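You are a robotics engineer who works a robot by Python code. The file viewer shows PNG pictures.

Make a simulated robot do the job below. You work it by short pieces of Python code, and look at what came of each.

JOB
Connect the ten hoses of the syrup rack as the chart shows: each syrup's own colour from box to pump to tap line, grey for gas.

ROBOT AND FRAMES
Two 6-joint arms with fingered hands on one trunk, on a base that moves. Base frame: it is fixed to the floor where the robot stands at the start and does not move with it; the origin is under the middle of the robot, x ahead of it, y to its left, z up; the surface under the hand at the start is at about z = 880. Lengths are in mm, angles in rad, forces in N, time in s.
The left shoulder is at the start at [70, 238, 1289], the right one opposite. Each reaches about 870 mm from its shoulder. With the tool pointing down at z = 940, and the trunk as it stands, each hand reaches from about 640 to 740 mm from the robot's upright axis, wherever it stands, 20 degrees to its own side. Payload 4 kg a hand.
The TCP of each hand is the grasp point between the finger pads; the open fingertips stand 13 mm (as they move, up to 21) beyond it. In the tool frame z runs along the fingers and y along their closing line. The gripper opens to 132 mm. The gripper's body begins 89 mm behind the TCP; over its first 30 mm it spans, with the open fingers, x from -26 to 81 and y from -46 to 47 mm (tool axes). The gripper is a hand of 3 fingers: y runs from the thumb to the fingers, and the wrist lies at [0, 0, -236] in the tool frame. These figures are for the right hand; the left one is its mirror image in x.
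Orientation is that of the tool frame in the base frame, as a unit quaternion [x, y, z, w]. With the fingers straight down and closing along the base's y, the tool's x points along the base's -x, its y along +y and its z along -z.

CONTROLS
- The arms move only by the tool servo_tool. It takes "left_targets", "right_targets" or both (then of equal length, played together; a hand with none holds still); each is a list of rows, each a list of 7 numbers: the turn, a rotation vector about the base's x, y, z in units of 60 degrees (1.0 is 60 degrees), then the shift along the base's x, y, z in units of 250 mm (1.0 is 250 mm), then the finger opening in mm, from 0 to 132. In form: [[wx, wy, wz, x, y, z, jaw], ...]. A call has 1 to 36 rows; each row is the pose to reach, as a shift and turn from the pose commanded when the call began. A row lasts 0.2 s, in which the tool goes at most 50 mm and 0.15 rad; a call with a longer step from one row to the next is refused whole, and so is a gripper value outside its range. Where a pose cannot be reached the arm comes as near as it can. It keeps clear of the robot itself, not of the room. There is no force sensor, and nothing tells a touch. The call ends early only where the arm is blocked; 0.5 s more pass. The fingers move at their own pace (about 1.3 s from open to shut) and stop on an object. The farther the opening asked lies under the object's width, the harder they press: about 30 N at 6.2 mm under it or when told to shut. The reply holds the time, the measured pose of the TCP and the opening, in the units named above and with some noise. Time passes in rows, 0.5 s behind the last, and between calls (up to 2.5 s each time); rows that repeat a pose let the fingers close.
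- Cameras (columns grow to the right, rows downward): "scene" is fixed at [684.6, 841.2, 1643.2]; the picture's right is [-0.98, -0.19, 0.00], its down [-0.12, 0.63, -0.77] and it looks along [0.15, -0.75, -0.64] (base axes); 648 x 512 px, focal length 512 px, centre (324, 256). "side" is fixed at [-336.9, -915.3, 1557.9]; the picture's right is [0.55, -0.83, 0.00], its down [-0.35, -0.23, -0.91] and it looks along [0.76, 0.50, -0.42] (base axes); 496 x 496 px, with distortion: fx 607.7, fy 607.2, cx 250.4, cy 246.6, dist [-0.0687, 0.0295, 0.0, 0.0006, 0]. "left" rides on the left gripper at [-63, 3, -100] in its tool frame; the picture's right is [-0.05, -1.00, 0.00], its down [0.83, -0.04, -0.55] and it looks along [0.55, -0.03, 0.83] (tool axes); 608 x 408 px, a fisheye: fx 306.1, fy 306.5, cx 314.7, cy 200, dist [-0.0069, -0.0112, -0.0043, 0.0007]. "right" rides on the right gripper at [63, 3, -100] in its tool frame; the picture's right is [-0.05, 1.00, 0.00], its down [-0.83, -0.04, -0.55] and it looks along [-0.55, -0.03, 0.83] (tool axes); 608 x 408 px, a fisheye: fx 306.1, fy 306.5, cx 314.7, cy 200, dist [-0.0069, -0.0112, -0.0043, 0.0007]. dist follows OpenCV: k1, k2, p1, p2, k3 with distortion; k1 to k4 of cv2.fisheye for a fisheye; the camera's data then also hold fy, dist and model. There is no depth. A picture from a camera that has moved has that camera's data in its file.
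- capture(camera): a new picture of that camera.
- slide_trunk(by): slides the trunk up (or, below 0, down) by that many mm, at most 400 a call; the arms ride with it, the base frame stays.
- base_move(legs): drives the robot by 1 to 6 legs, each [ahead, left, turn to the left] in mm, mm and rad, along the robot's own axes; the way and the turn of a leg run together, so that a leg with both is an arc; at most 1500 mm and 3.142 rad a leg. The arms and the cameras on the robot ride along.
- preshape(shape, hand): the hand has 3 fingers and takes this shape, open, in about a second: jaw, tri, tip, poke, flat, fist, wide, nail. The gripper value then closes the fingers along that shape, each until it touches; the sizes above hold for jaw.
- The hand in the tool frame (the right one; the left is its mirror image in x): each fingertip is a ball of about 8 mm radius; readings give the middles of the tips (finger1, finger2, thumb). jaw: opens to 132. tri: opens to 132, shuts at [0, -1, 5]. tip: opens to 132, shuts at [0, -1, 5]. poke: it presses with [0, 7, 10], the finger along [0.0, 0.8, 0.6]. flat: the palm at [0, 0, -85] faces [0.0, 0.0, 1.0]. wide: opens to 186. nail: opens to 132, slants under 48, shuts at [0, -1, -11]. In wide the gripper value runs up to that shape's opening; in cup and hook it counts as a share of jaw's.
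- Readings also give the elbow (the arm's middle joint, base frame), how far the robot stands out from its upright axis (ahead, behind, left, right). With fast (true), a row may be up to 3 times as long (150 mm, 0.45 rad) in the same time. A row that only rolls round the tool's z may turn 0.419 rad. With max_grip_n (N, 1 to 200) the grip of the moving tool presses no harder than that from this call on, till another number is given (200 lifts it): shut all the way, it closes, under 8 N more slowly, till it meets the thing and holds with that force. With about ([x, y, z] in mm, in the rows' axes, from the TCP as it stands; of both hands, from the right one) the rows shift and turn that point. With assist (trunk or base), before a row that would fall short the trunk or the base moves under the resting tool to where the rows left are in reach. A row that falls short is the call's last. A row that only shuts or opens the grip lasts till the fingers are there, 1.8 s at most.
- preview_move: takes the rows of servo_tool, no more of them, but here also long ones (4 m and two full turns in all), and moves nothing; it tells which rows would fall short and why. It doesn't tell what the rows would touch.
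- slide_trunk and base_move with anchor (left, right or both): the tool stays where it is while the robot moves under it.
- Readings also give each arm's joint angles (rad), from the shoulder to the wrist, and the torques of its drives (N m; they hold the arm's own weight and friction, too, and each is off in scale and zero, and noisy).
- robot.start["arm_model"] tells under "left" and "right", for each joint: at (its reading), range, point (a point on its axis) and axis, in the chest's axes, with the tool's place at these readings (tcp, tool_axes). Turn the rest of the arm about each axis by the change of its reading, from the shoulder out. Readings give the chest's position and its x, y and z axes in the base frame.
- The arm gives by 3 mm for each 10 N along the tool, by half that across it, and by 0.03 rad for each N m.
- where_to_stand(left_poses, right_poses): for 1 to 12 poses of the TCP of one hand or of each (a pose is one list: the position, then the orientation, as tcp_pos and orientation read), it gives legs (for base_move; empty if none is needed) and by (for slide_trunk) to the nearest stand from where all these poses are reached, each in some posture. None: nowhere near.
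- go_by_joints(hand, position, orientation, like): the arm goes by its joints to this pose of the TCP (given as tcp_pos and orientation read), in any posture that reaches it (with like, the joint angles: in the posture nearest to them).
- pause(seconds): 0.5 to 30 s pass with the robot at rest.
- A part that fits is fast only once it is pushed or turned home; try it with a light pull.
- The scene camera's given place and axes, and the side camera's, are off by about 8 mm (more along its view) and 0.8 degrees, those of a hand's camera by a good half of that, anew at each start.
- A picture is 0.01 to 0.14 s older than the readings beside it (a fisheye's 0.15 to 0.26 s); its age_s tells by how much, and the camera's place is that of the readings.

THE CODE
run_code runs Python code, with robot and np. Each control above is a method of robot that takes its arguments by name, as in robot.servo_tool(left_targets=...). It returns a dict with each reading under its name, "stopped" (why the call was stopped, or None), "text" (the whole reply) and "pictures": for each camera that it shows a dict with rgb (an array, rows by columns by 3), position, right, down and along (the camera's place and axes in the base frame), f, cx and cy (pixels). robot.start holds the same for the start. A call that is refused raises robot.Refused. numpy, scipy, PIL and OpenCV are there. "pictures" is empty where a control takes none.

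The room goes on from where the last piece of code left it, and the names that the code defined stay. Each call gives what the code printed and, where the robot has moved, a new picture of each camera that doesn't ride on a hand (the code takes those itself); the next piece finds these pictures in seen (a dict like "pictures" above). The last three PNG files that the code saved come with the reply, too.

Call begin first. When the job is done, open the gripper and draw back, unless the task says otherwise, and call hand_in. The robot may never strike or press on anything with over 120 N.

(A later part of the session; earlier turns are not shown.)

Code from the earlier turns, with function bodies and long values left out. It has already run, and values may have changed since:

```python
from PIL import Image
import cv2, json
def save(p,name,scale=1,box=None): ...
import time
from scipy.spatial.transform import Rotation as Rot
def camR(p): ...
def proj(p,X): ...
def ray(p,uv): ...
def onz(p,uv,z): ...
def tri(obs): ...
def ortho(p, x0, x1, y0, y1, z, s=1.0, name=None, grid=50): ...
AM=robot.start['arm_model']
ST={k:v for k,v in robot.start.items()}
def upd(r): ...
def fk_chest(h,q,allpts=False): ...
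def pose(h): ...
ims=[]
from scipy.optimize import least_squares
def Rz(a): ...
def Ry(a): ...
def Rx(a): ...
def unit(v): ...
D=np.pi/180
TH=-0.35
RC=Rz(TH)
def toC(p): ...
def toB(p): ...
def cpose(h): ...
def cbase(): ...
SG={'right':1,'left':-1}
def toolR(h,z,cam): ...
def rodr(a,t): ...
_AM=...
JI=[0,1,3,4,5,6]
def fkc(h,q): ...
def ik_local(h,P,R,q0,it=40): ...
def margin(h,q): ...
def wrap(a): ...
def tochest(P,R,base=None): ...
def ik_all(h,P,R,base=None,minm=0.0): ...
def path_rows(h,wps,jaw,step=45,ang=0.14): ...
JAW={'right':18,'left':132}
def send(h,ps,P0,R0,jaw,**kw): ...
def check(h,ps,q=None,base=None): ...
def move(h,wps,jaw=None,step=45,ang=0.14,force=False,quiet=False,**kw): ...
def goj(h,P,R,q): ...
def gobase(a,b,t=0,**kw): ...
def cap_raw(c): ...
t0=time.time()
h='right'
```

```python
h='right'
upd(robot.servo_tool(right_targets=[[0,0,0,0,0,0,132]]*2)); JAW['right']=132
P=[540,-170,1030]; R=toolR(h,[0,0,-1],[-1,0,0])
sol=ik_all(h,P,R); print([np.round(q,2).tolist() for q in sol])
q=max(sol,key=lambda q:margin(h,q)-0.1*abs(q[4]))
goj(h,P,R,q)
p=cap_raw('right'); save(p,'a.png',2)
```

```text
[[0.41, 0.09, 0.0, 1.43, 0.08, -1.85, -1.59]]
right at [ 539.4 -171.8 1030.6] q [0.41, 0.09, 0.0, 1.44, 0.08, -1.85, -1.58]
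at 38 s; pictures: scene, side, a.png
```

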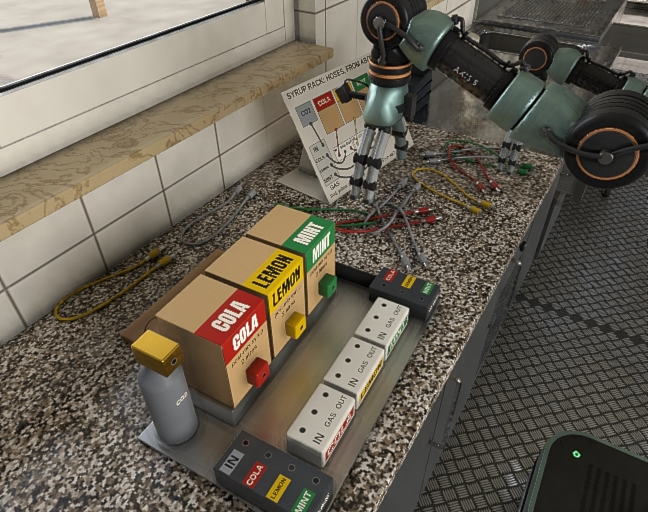

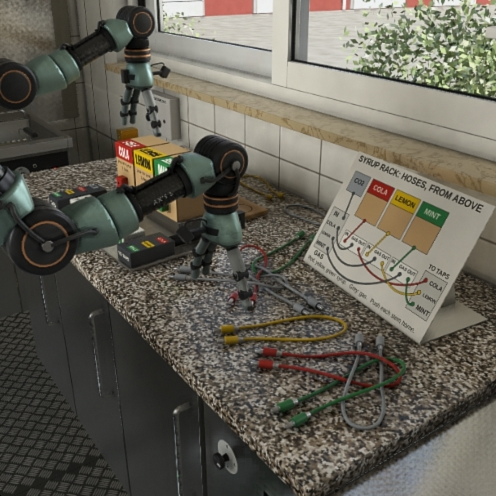

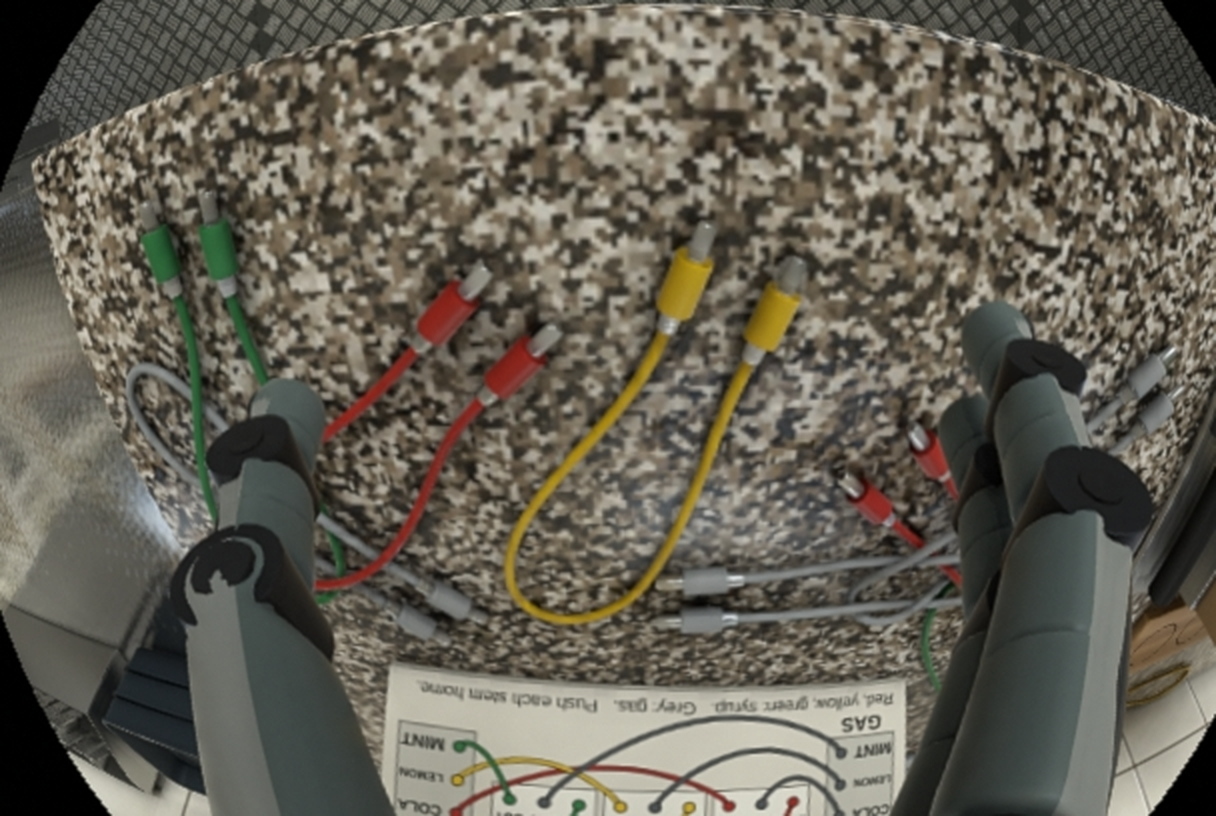

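```python
def Rt(h,yaw,tilt=0,roll=0):
    # tool down; fingers lean toward direction yaw by tilt; camera on the side opposite to yaw
    d=np.array([np.cos(yaw*D),np.sin(yaw*D),0]); R=toolR(h,[0,0,-1]*np.array(np.cos(tilt*D))+d*np.sin(tilt*D),-d*np.cos(tilt*D)-np.array([0,0,1])*np.sin(tilt*D)*(-1))
    return Rot.from_rotvec(d*roll*D).as_matrix()@R
def Rt(h,yaw,tilt=0,roll=0):
    d=np.array([np.cos(yaw*D),np.sin(yaw*D),0]); up=np.array([0,0,1.])
    R=toolR(h,-up*np.cos(tilt*D)+d*np.sin(tilt*D),-d*np.cos(tilt*D)-up*np.sin(tilt*D))
    return Rot.from_rotvec(d*roll*D).as_matrix()@R
h='right'
CALR=[p]
for P,yaw,tilt,roll in [([560,-130,950],0,0,0),([560,-130,970],50,0,0),([580,-150,950],-50,0,0),([590,-130,940],-110,0,0),([590,-130,940],-170,0,0),([590,-150,990],-170,-25,0),([560,-200,1000],-90,10,0),([560,-160,1000],-10,15,0),([540,-150,1000],0,0,20)]:
    try:
        move(h,[(P,Rt(h,yaw,tilt,roll))],ang=0.14)
        upd(robot.pause(seconds=0.5))
        CALR.append(cap_raw(h))
    except Exception as e: print(e)
def sheet(ps,name,cols=3,s=0.8):
    ims=[cv2.resize(np.asarray(p['rgb'] if isinstance(p,dict) else p),None,fx=s,fy=s,interpolation=cv2.INTER_AREA if s<1 else cv2.INTER_CUBIC) for p in ps]
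    while len(ims)%cols: ims.append(ims[0]*0)
    Image.fromarray(np.vstack([np.hstack(ims[i:i+cols]) for i in range(0,len(ims),cols)])).save(name)
sheet(CALR,'a.png')
```

```text
right at [ 560.1 -128.   949. ] err [ 0.1  2.  -1. ] 0.004 gap 131.9 q [0.47, -0.02, 0.0, 1.1, -0.01, -1.57, -1.56]
right at [ 560.5 -130.1  970.2] err [ 0.5 -0.1  0.2] 0.011 gap 131.9 q [0.46, -0.01, 0.0, 1.18, 0.0, -1.63, -2.44]
right at [ 580.6 -149.6  950.2] err [0.6 0.4 0.2] 0.012 gap 131.9 q [0.56, 0.03, 0.0, 0.96, 0.02, -1.52, -0.71]
right at [ 590.3 -131.2  939.8] err [ 0.3 -1.2 -0.2] 0.004 gap 131.9 q [0.6, -0.01, 0.0, 0.87, -0.01, -1.46, 0.36]
right at [ 590.1 -130.7  939.3] err [ 0.1 -0.7 -0.7] 0.006 gap 131.9 q [0.6, -0.01, 0.0, 0.85, -0.01, -1.46, 1.4]
right at [ 590.7 -148.7  990.4] err [0.7 1.3 0.4] 0.006 gap 131.9 q [0.23, 0.08, 0.0, 1.49, 0.16, -1.29, 1.39]
right at [ 560.  -200.8  999.5] err [-0.  -0.8 -0.5] 0.008 gap 131.9 q [0.46, 0.05, 0.0, 1.26, -0.13, -1.7, -0.04]
right at [ 559.  -159.7  999.7] err [-1.   0.3 -0.3] 0.006 gap 131.9 q [0.26, 0.03, 0.0, 1.53, -0.02, -1.53, -1.4]
right at [ 540.5 -151.2  999.1] err [ 0.5 -1.2 -0.9] 0.007 gap 131.9 q [0.4, 0.22, 0.0, 1.28, 0.56, -1.7, -1.58]
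at 60 s; pictures: scene, side, a.png
```

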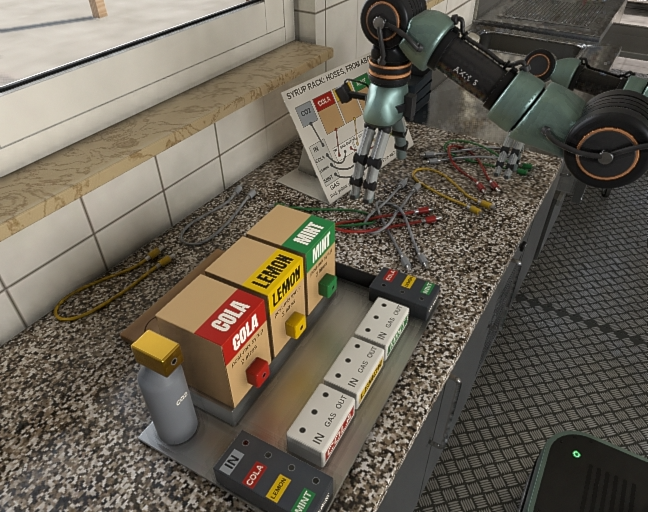

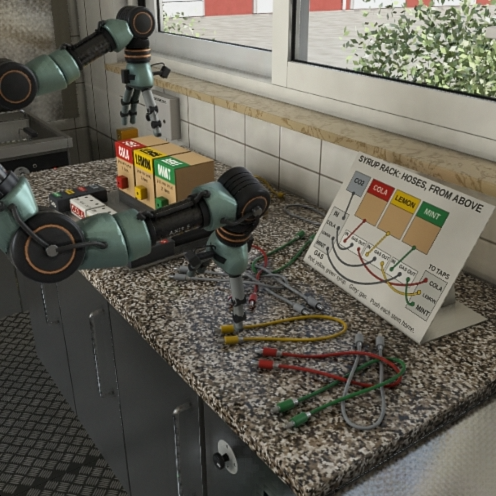

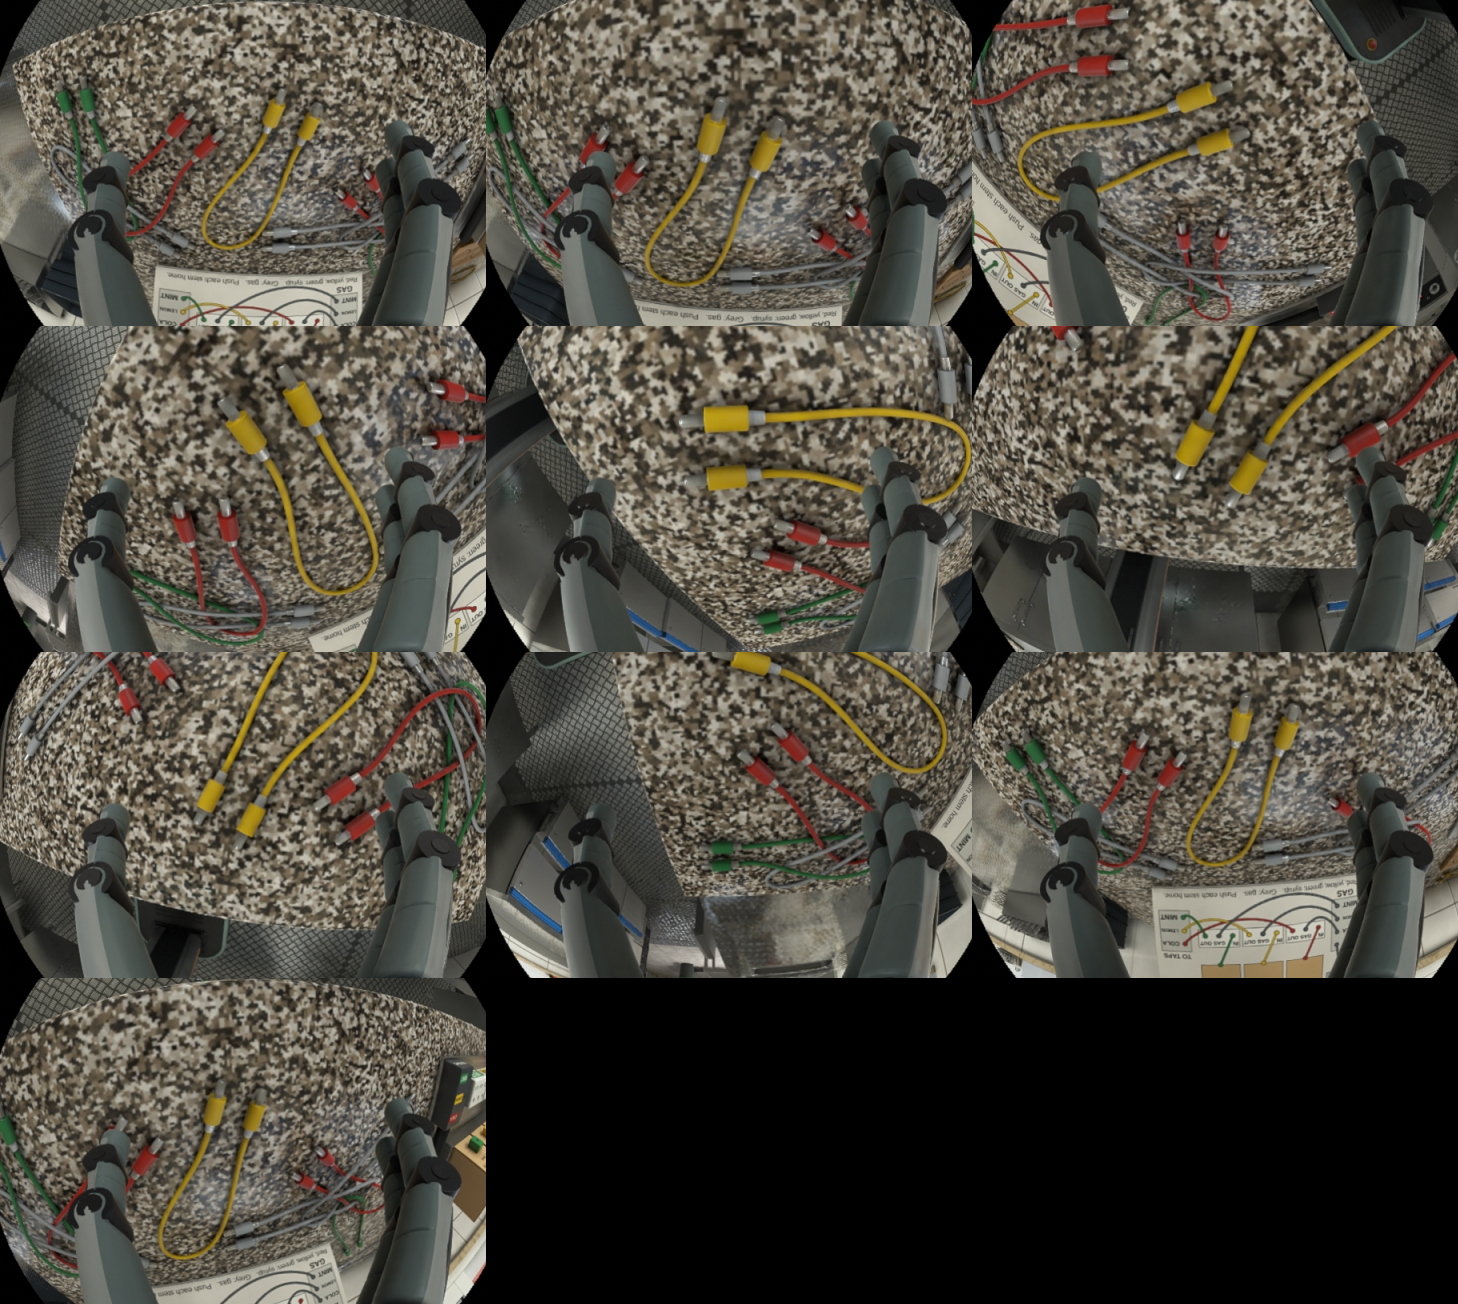

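```python
def rays(p,uv):
    uv=np.atleast_2d(np.asarray(uv,float))
    if p.get('model')!='fisheye': return np.array([ray(p,u) for u in uv])
    d=p['dist']; x=(uv[:,0]-p['cx'])/p['f']; y=(uv[:,1]-p['cy'])/p['fy']; td=np.hypot(x,y)+1e-12; th=td.copy()
    for i in range(12): th=td/(1+d[0]*th**2+d[1]*th**4+d[2]*th**6+d[3]*th**8)
    return np.stack([x/td*np.sin(th),y/td*np.sin(th),np.cos(th)],1)@camR(p)
def onzs(p,uv,z):
    v=rays(p,uv); o=np.asarray(p['position'],float); return o+v*((z-o[2])/v[:,2])[:,None]
def corr(p,x):
    q=dict(p); R=camR(p); q['position']=np.asarray(p['position'])+np.asarray(x[:3])@R
    R2=Rot.from_rotvec(x[3:6]).as_matrix().T@R; q['right'],q['down'],q['along']=R2; return q
sift=cv2.SIFT_create(contrastThreshold=0.03)
def feats(p,box,z=880,s=1.5):
    im=np.array(ortho(p,*box,z,s,None,0)); g=cv2.cvtColor(im,cv2.COLOR_RGB2GRAY)
    k,d=sift.detectAndCompute(g,None)
    X=np.array([[box[1]-a.pt[1]/s,box[3]-a.pt[0]/s,z] for a in k]); uv=proj(p,X)
    v=X-p['position']; ok=(uv[:,0]>5)&(uv[:,0]<p['rgb'].shape[1]-5)&(uv[:,1]>5)&(uv[:,1]<p['rgb'].shape[0]-5)&(-v[:,2]/np.linalg.norm(v,axis=1)>0.45)
    return X[ok],uv[ok],d[ok]
def match(f1,f2,maxd=25,tol=2.0):
    if len(f1[0])<10 or len(f2[0])<10: return np.zeros((0,2),int)
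    m=cv2.BFMatcher().knnMatch(f1[2],f2[2],k=2)
    I=np.array([[a.queryIdx,a.trainIdx] for a,b in m if a.distance<0.75*b.distance]).reshape(-1,2)
    if len(I)<8: return np.zeros((0,2),int)
    I=I[np.linalg.norm(f1[0][I[:,0]]-f2[0][I[:,1]],axis=1)<maxd]
    if len(I)<12: return np.zeros((0,2),int)
    H,inl=cv2.findHomography(f1[0][I[:,0],:2],f2[0][I[:,1],:2],cv2.RANSAC,tol)
    return I[inl.ravel()>0] if H is not None else np.zeros((0,2),int)
def calib(PS,box,sp=0.3,sr=0.0007):
    F=[feats(p,box) for p in PS]; M=[]
    for i in range(len(PS)):
        for j in range(i):
            I=match(F[i],F[j])
            if len(I)>15:
                I=I[np.random.permutation(len(I))[:60]]; M.append((i,j,F[i][1][I[:,0]],F[j][1][I[:,1]]))
    n=len(PS)
    def res(x):
        Q=[corr(corr(p,x[:6]),x[7+6*i:13+6*i]) for i,p in enumerate(PS)]
        r=[(onzs(Q[i],a,x[6])-onzs(Q[j],b,x[6]))[:,:2].ravel()/0.5 for i,j,a,b in M]
        r=np.concatenate(r); r=r/np.sqrt(1+np.abs(r)/2)
        return np.r_[r,(x[7:].reshape(-1,6)/np.array([sp]*3+[sr]*3)).ravel()]
    x0=np.zeros(7+6*n); x0[6]=880
    s=least_squares(res,x0,x_scale=np.r_[[1,1,1,.003,.003,.003,1],[1,1,1,.003,.003,.003]*n])
    print('pairs',len(M),'rms0',np.sqrt(np.mean(res(x0)**2)),'rms',np.sqrt(np.mean(s.fun**2)))
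    print('mount',np.round(s.x[:3],2).tolist(),np.round(s.x[3:6]/D,2).tolist(),'z',s.x[6])
    print(s.x[7:].reshape(-1,6)*np.array([1,1,1,1000,1000,1000]))
    return s.x
xr=calib(CALR,(470,800,-400,100))
```

```text
pairs 45 rms0 4.027455449470499 rms 0.40310990526366614
mount [-1.32, -6.39, 7.05] [0.15, 0.29, -0.08] z 879.9532903498603
[[ 1.8 -0.4 -0.2 -0.6  0.1 -0.2]
 [ 0.1  0.7 -0.6 -0.6  0.7 -1.9]
 [-0.9 -0.7 -1.2 -0.9  1.  -1. ]
 [-0.3  1.9  0.7 -0.2 -0.8  1. ]
 [-0.7 -0.6 -0.1  0.3 -0.8  1.1]
 [ 0.1 -0.5  0.7  0.8 -1.6  1.6]
 [-0.1 -0.   0.3  0.3 -0.2  0.3]
 [-0.5 -0.5  0.3  1.   1.2  0.5]
 [ 0.7  0.5  0.3 -1.2  0.4 -0.8]
 [-0.2 -0.3 -0.3  1.   0.  -0.6]]
at 60 s; pictures: none, as the robot has not moved
```

```python
MOUNT={'right':xr[:6].copy(),'left':np.zeros(6)}
def cap(c):
    p=cap_raw(c)
    if c in MOUNT:
        p=corr(p,MOUNT[c]); p['tips']=np.array(ST[c+'_fingertips'])
    return p
def view(p,center,size=120,N=600,up=None,name=None):
    # pinhole close-up toward a 3D point; size = width in mm at that point
    o=np.asarray(p['position'],float); a=unit(np.asarray(center,float)-o); dist=np.linalg.norm(np.asarray(center)-o)
    up=np.asarray(p['down'] if up is None else up,float); dn=-unit(up-a*(up@a)); rt=np.cross(dn,a); f=N*dist/size
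    uu,vv=np.meshgrid(np.arange(N),np.arange(N)); X=o+100*(a+((uu.ravel()-N/2)/f)[:,None]*rt+((vv.ravel()-N/2)/f)[:,None]*dn)
    uv=proj(p,X).astype(np.float32)
    im=cv2.remap(np.ascontiguousarray(p['rgb']).astype(np.uint8),uv[:,0].reshape(N,N),uv[:,1].reshape(N,N),cv2.INTER_CUBIC)
    v=dict(rgb=im,position=o,right=rt,down=dn,along=a,f=f,cx=N/2,cy=N/2)
    if name: Image.fromarray(im).save(name)
    return v
def circ(c,n,r,k=40):
    n=unit(n); e1=unit(np.cross(n,[0.3,0.5,0.8] if abs(n@unit([0.3,0.5,0.8]))<0.9 else [1,0,0])); e2=np.cross(n,e1); t=np.linspace(0,2*np.pi,k)
    return np.asarray(c,float)+r*(np.outer(np.cos(t),e1)+np.outer(np.sin(t),e2))
def draw(v,X,col=(0,255,255),closed=False):
    uv=proj(v,X); cv2.polylines(v['rgb'],[np.round(uv*16).astype(np.int32)],closed,col,1,cv2.LINE_AA,4)
def ticks(v,st=50):
    im=v['rgb']
    for u in range(st,im.shape[1],st):
        cv2.line(im,(u,0),(u,6),(0,255,255)); cv2.putText(im,str(u),(u-12,18),0,0.35,(0,255,255))
    for u in range(st,im.shape[0],st):
        cv2.line(im,(0,u),(6,u),(0,255,255)); cv2.putText(im,str(u),(8,u+4),0,0.35,(0,255,255))
    return v
p0=CALR[1]; p=corr(p0,MOUNT['right']); P,R=p0['tcp']; vs=[]
for t in [ST['right_fingertips'][0],ST['right_fingertips'][2]]:
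    X=P+R@np.array(t); v=view(p,X,70,500)
    draw(v,circ(X,X-p['position'],8),(0,255,0))
    v2=view(p0,P+R@np.array(t),70,500); draw(v2,circ(X,X-p0['position'],8),(255,0,0)); vs+= [v,v2]
sheet(vs,'a.png',2,1)
ortho(corr(CALR[4],MOUNT['right']),560,660,-160,-70,889,8,'b.png',10)
```

```text
at 60 s; pictures: a.png, b.png
```

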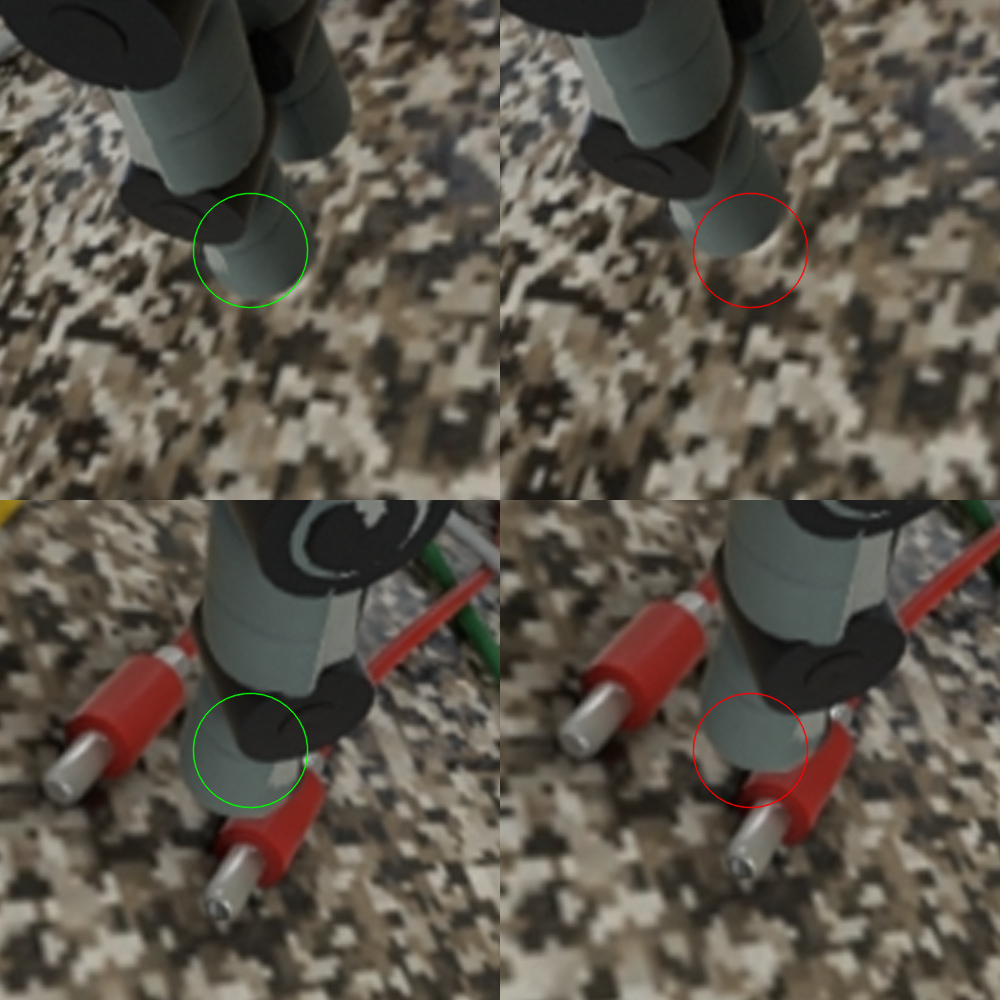

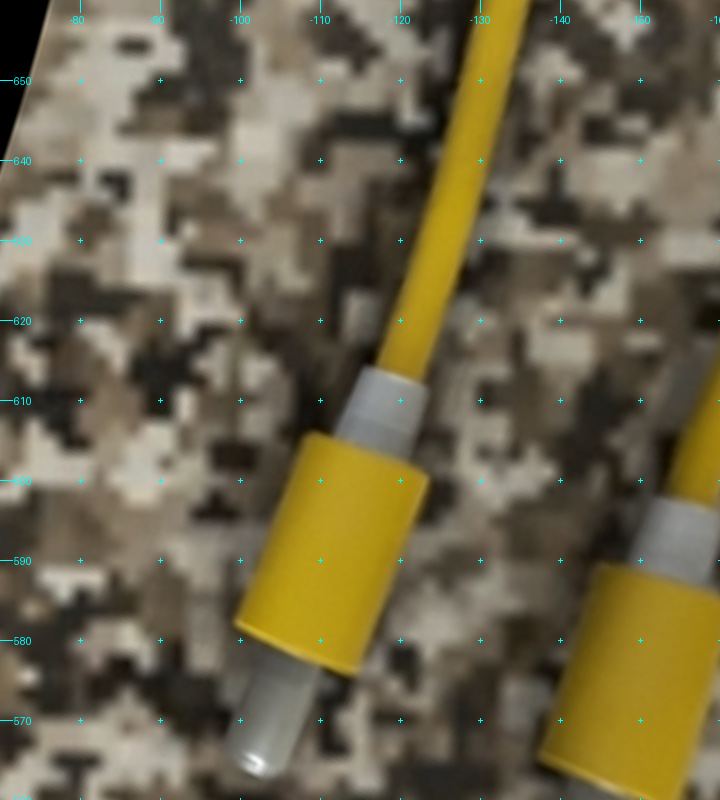

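```python
move('right',[([520,-200,1020],Rt('right',0))])
h='left'
move(h,[([600,340,1100],Rt(h,180,-15))])
move(h,[([590,340,1060],Rt(h,90,0)),([580,340,1040],Rt(h,0,0))])
upd(robot.pause(seconds=0.5))
CALL=[cap_raw(h)]
save(CALL[0],'a.png',2)
```

```text
right at [ 519.3 -200.1 1022.9] err [-0.7 -0.1  2.9] 0.004 gap 131.9 q [0.34, 0.17, 0.0, 1.5, 0.17, -1.84, -1.58]
left at [ 599.   339.7 1099.9] err [-1.  -0.3 -0.1] 0.004 gap 131.9 q [0.46, 0.0, 0.0, 1.57, 0.0, -1.76, 1.57]
left at [ 579.2  341.4 1040. ] err [-0.8  1.4 -0. ] 0.004 gap 131.9 q [0.55, 0.0, 0.0, 1.25, -0.0, -1.8, -1.57]
at 69 s; pictures: scene, side, a.png
```

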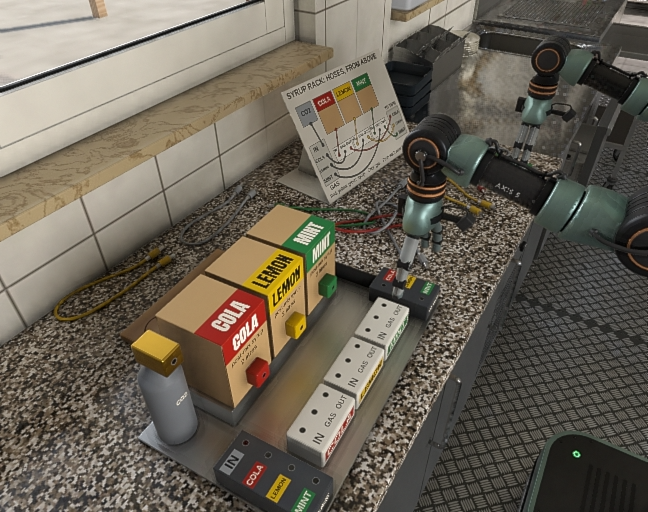

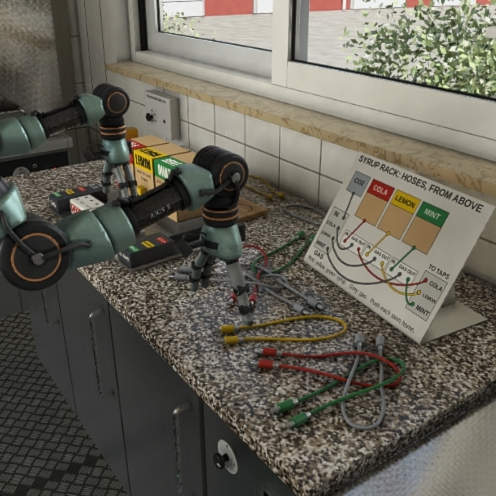

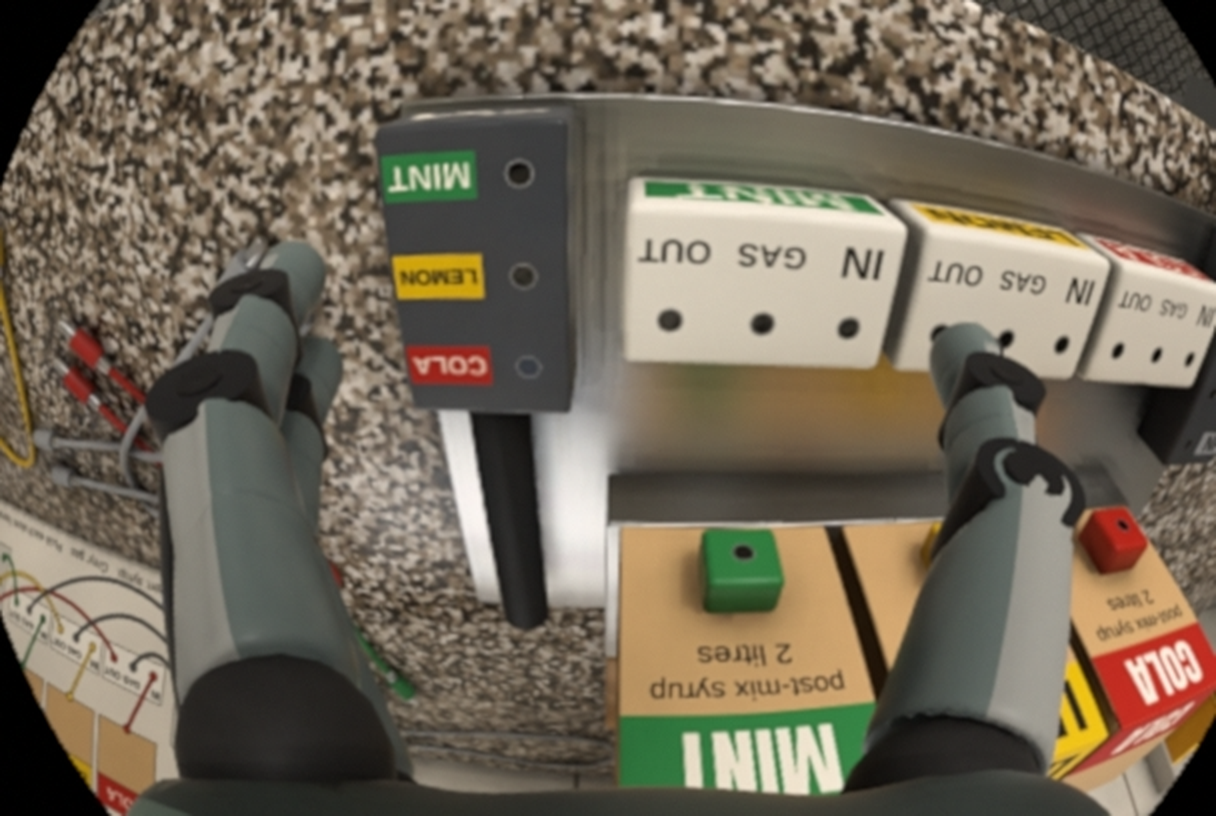

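```python
gobase(0,-150,0)
h='left'; CALL=[]
for P,yaw,tilt,roll in [([560,90,1020],0,0,0),([560,90,950],0,0,0),([560,90,970],-50,0,0),([570,90,950],50,0,0),([580,70,950],110,0,0),([580,70,950],170,0,0),([590,90,990],170,-25,0),([560,140,1000],90,10,0),([540,90,1000],10,25,0),([540,90,1000],0,0,-20),([540,70,1000],0,0,15)]:
    try:
        move(h,[(P,Rt(h,yaw,tilt,roll))],ang=0.14,quiet=True)
        upd(robot.pause(seconds=0.5))
        CALL.append(cap_raw(h))
    except Exception as e: print(e)
sheet(CALL,'a.png',4,0.6)
xl=calib(CALL,(470,800,-200,220))
```

```text
base [  -3.2 -153.1] 0.006 1492
left at [559.   93.4 947.9] err [-1.   3.4 -2.1] 0.004 gap 131.9 q [0.48, 0.0, 0.0, 1.07, 0.0, -1.56, -1.58]
pairs 55 rms0 4.8147269752178925 rms 0.3644422503788833
mount [-1.27, 5.37, 0.85] [-0.47, 0.09, -0.27] z 877.8479029138243
[[-0.4  0.2  0.6  0.   0.  -1. ]
 [-0.1  1.6 -0.2  0.6  0.1 -0.7]
 [-0.1  0.2  1.1 -0.2 -0.4  0.1]
 [ 0.1  0.1 -0.2  1.1  0.8 -0.3]
 [ 0.2  0.6 -0.  -1.8 -0.6 -0.8]
 [-0.1 -0.4  0.4  0.2 -0.5 -1.9]
 [-0.6 -0.2 -0.4  0.9 -0.7  0.8]
 [ 0.3 -0.8 -0.1  0.7 -0.3  1.9]
 [ 0.2  0.2 -0.4 -0.7  0.4  0.1]
 [ 0.1 -0.3  0.  -0.1  0.3 -0.7]
 [ 0.5 -1.2 -0.7 -0.6  0.8  2.6]]
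at 96 s; pictures: scene, side, a.png
```

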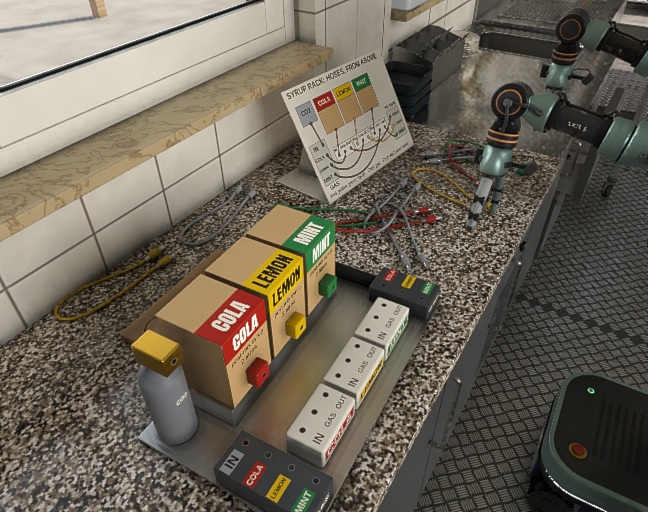

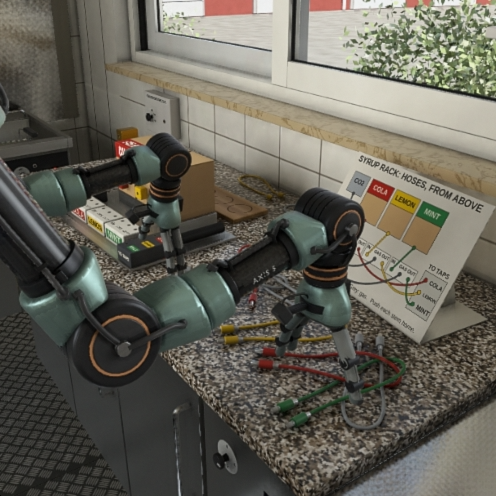

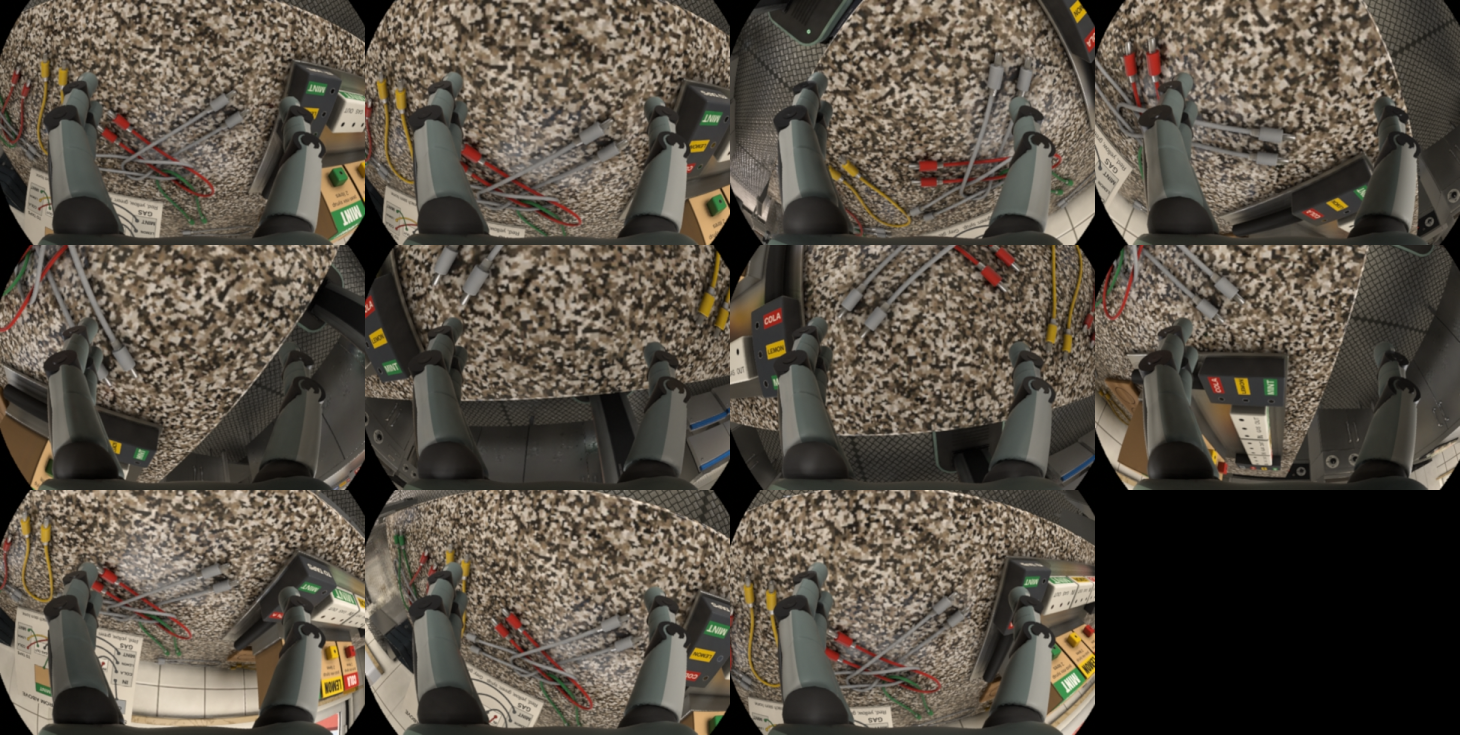

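```python
MOUNT['left']=xl[:6].copy()
move('left',[([560,90,1060],Rt('left',90,20))])
p=cap('left'); save(p,'a.png',2)
ps=cap('side'); ortho(ps,0,1400,-600,1800,880,0.55,'b.png',100)
p=corr(CALL[1],MOUNT['left']); P,R=p['tcp']; vs=[]
for t in [ST['left_fingertips'][0],ST['left_fingertips'][2]]:
    X=P+R@np.array(t); v=view(p,X,70,500)
    draw(v,circ(X,X-p['position'],8),(0,255,0)); vs+= [v]
sheet(vs,'c.png',2,1)
```

```text
left at [ 558.2   88.7 1060. ] err [-1.8 -1.3 -0. ] 0.007 gap 131.9 q [0.5, -0.2, 0.0, 1.33, -0.55, -1.83, -0.05]
at 99 s; pictures: scene, side, a.png, b.png, c.png
```

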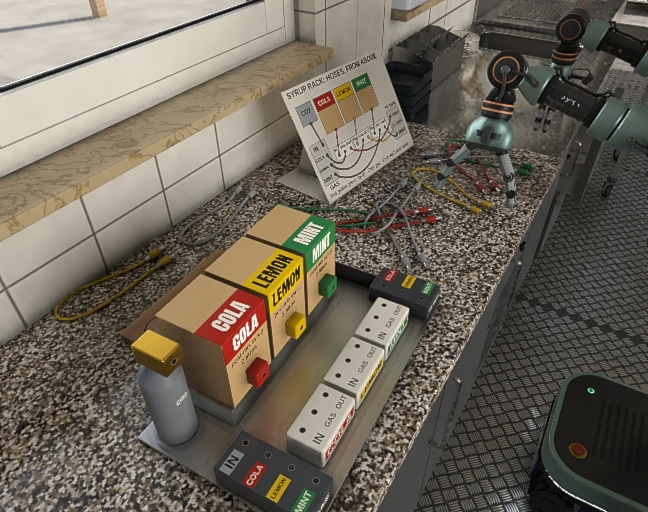

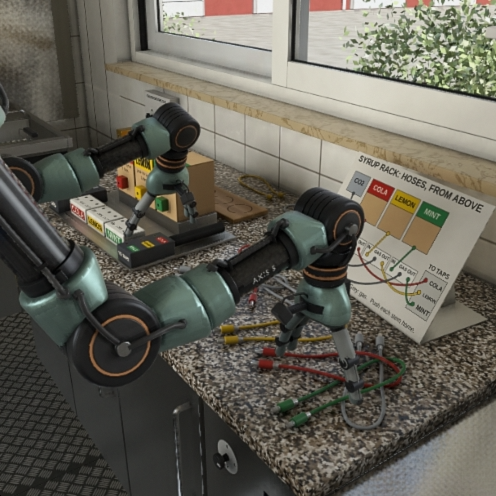

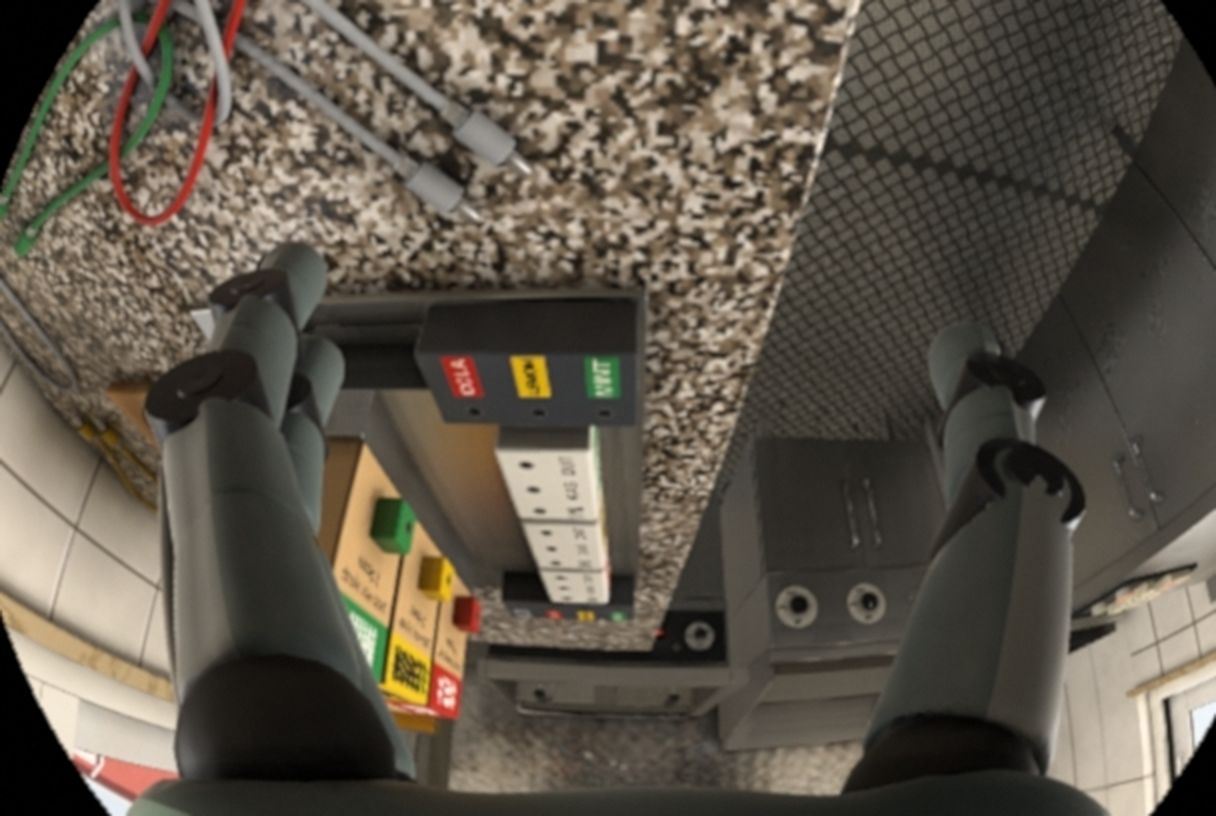

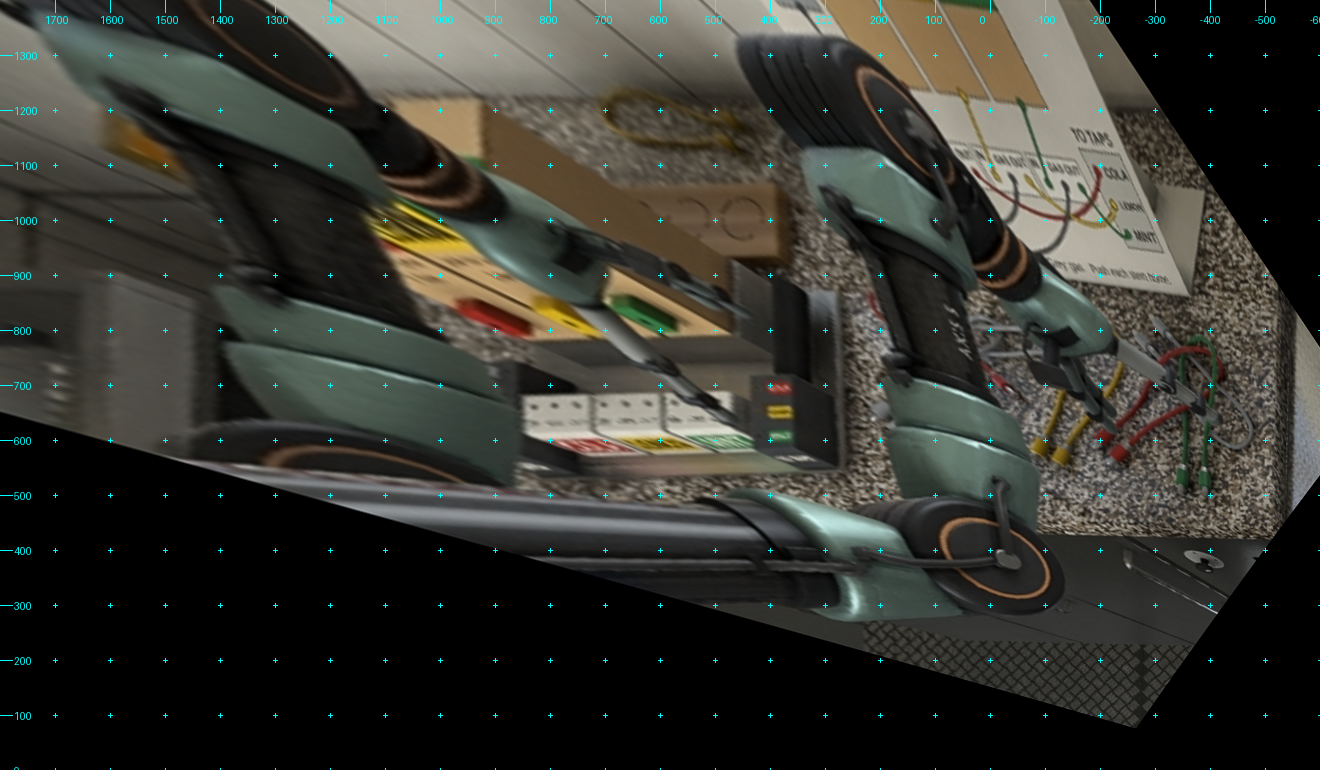

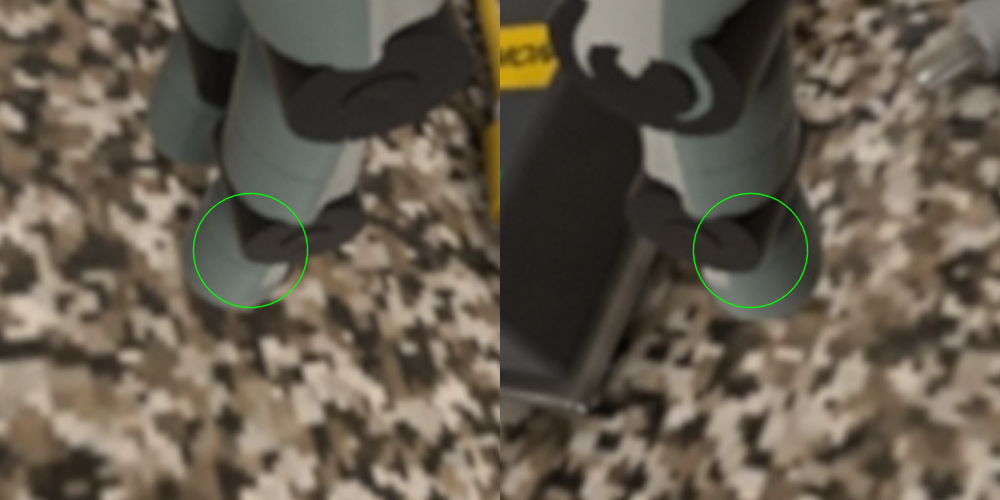

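```python
p=cap('left')
for uv in [(760,438),(930,440),(1020,360),(1100,220),(1180,50)]:
    print(uv,onz(p,np.array(uv)/2,0))
print('edge',[onz(p,np.array(uv)/2,880) for uv in [(858,5),(795,240),(720,470),(650,650),(480,645)]])
move('left',[([540,110,1040],Rt('left',0,10))],quiet=True)
gobase(0,560,0)
h='right'; RV=[]
for P,yaw,tilt in [([560,290,1020],0,0),([590,330,990],0,15),([560,420,1000],0,10),([600,400,1010],0,40),([600,250,1010],20,40)]:
    try:
        move(h,[(P,Rt(h,yaw,tilt))],quiet=True); upd(robot.pause(seconds=0.5)); RV.append(cap(h))
    except Exception as e: print(e)
sheet(RV,'a.png',2,1.1)
save(cap('left'),'b.png',2)
```

```text
(760, 438) [  23.2 1775.5    0. ]
(930, 440) [-657.9 1749.8    0. ]
(1020, 360) [-777.9 1250.8    0. ]
(1100, 220) [-720.2  649.1    0. ]
(1180, 50) [-702.1   83.3    0. ]
edge [array([469.5,  63.7, 880. ]), array([468. , 199.3, 880. ]), array([465.3, 451.6, 880. ]), array([ 462.8, 1173.7,  880. ]), array([ 799.7, 1221.3,  880. ])]
base [  4.5 550. ] -0.003 1490
right at [573.6 380.7 996.4] err [ 13.6 -39.3  -3.6] 0.046 gap 131.9 q [0.33, -0.18, 0.0, 1.41, -0.17, -1.52, -1.55]
right at [572.4 381.6 995.4] err [-27.6 -18.4 -14.6] 0.48 gap 131.9 q [0.33, -0.17, 0.0, 1.42, -0.17, -1.52, -1.55]
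at 113 s; pictures: scene, side, a.png, b.png
```

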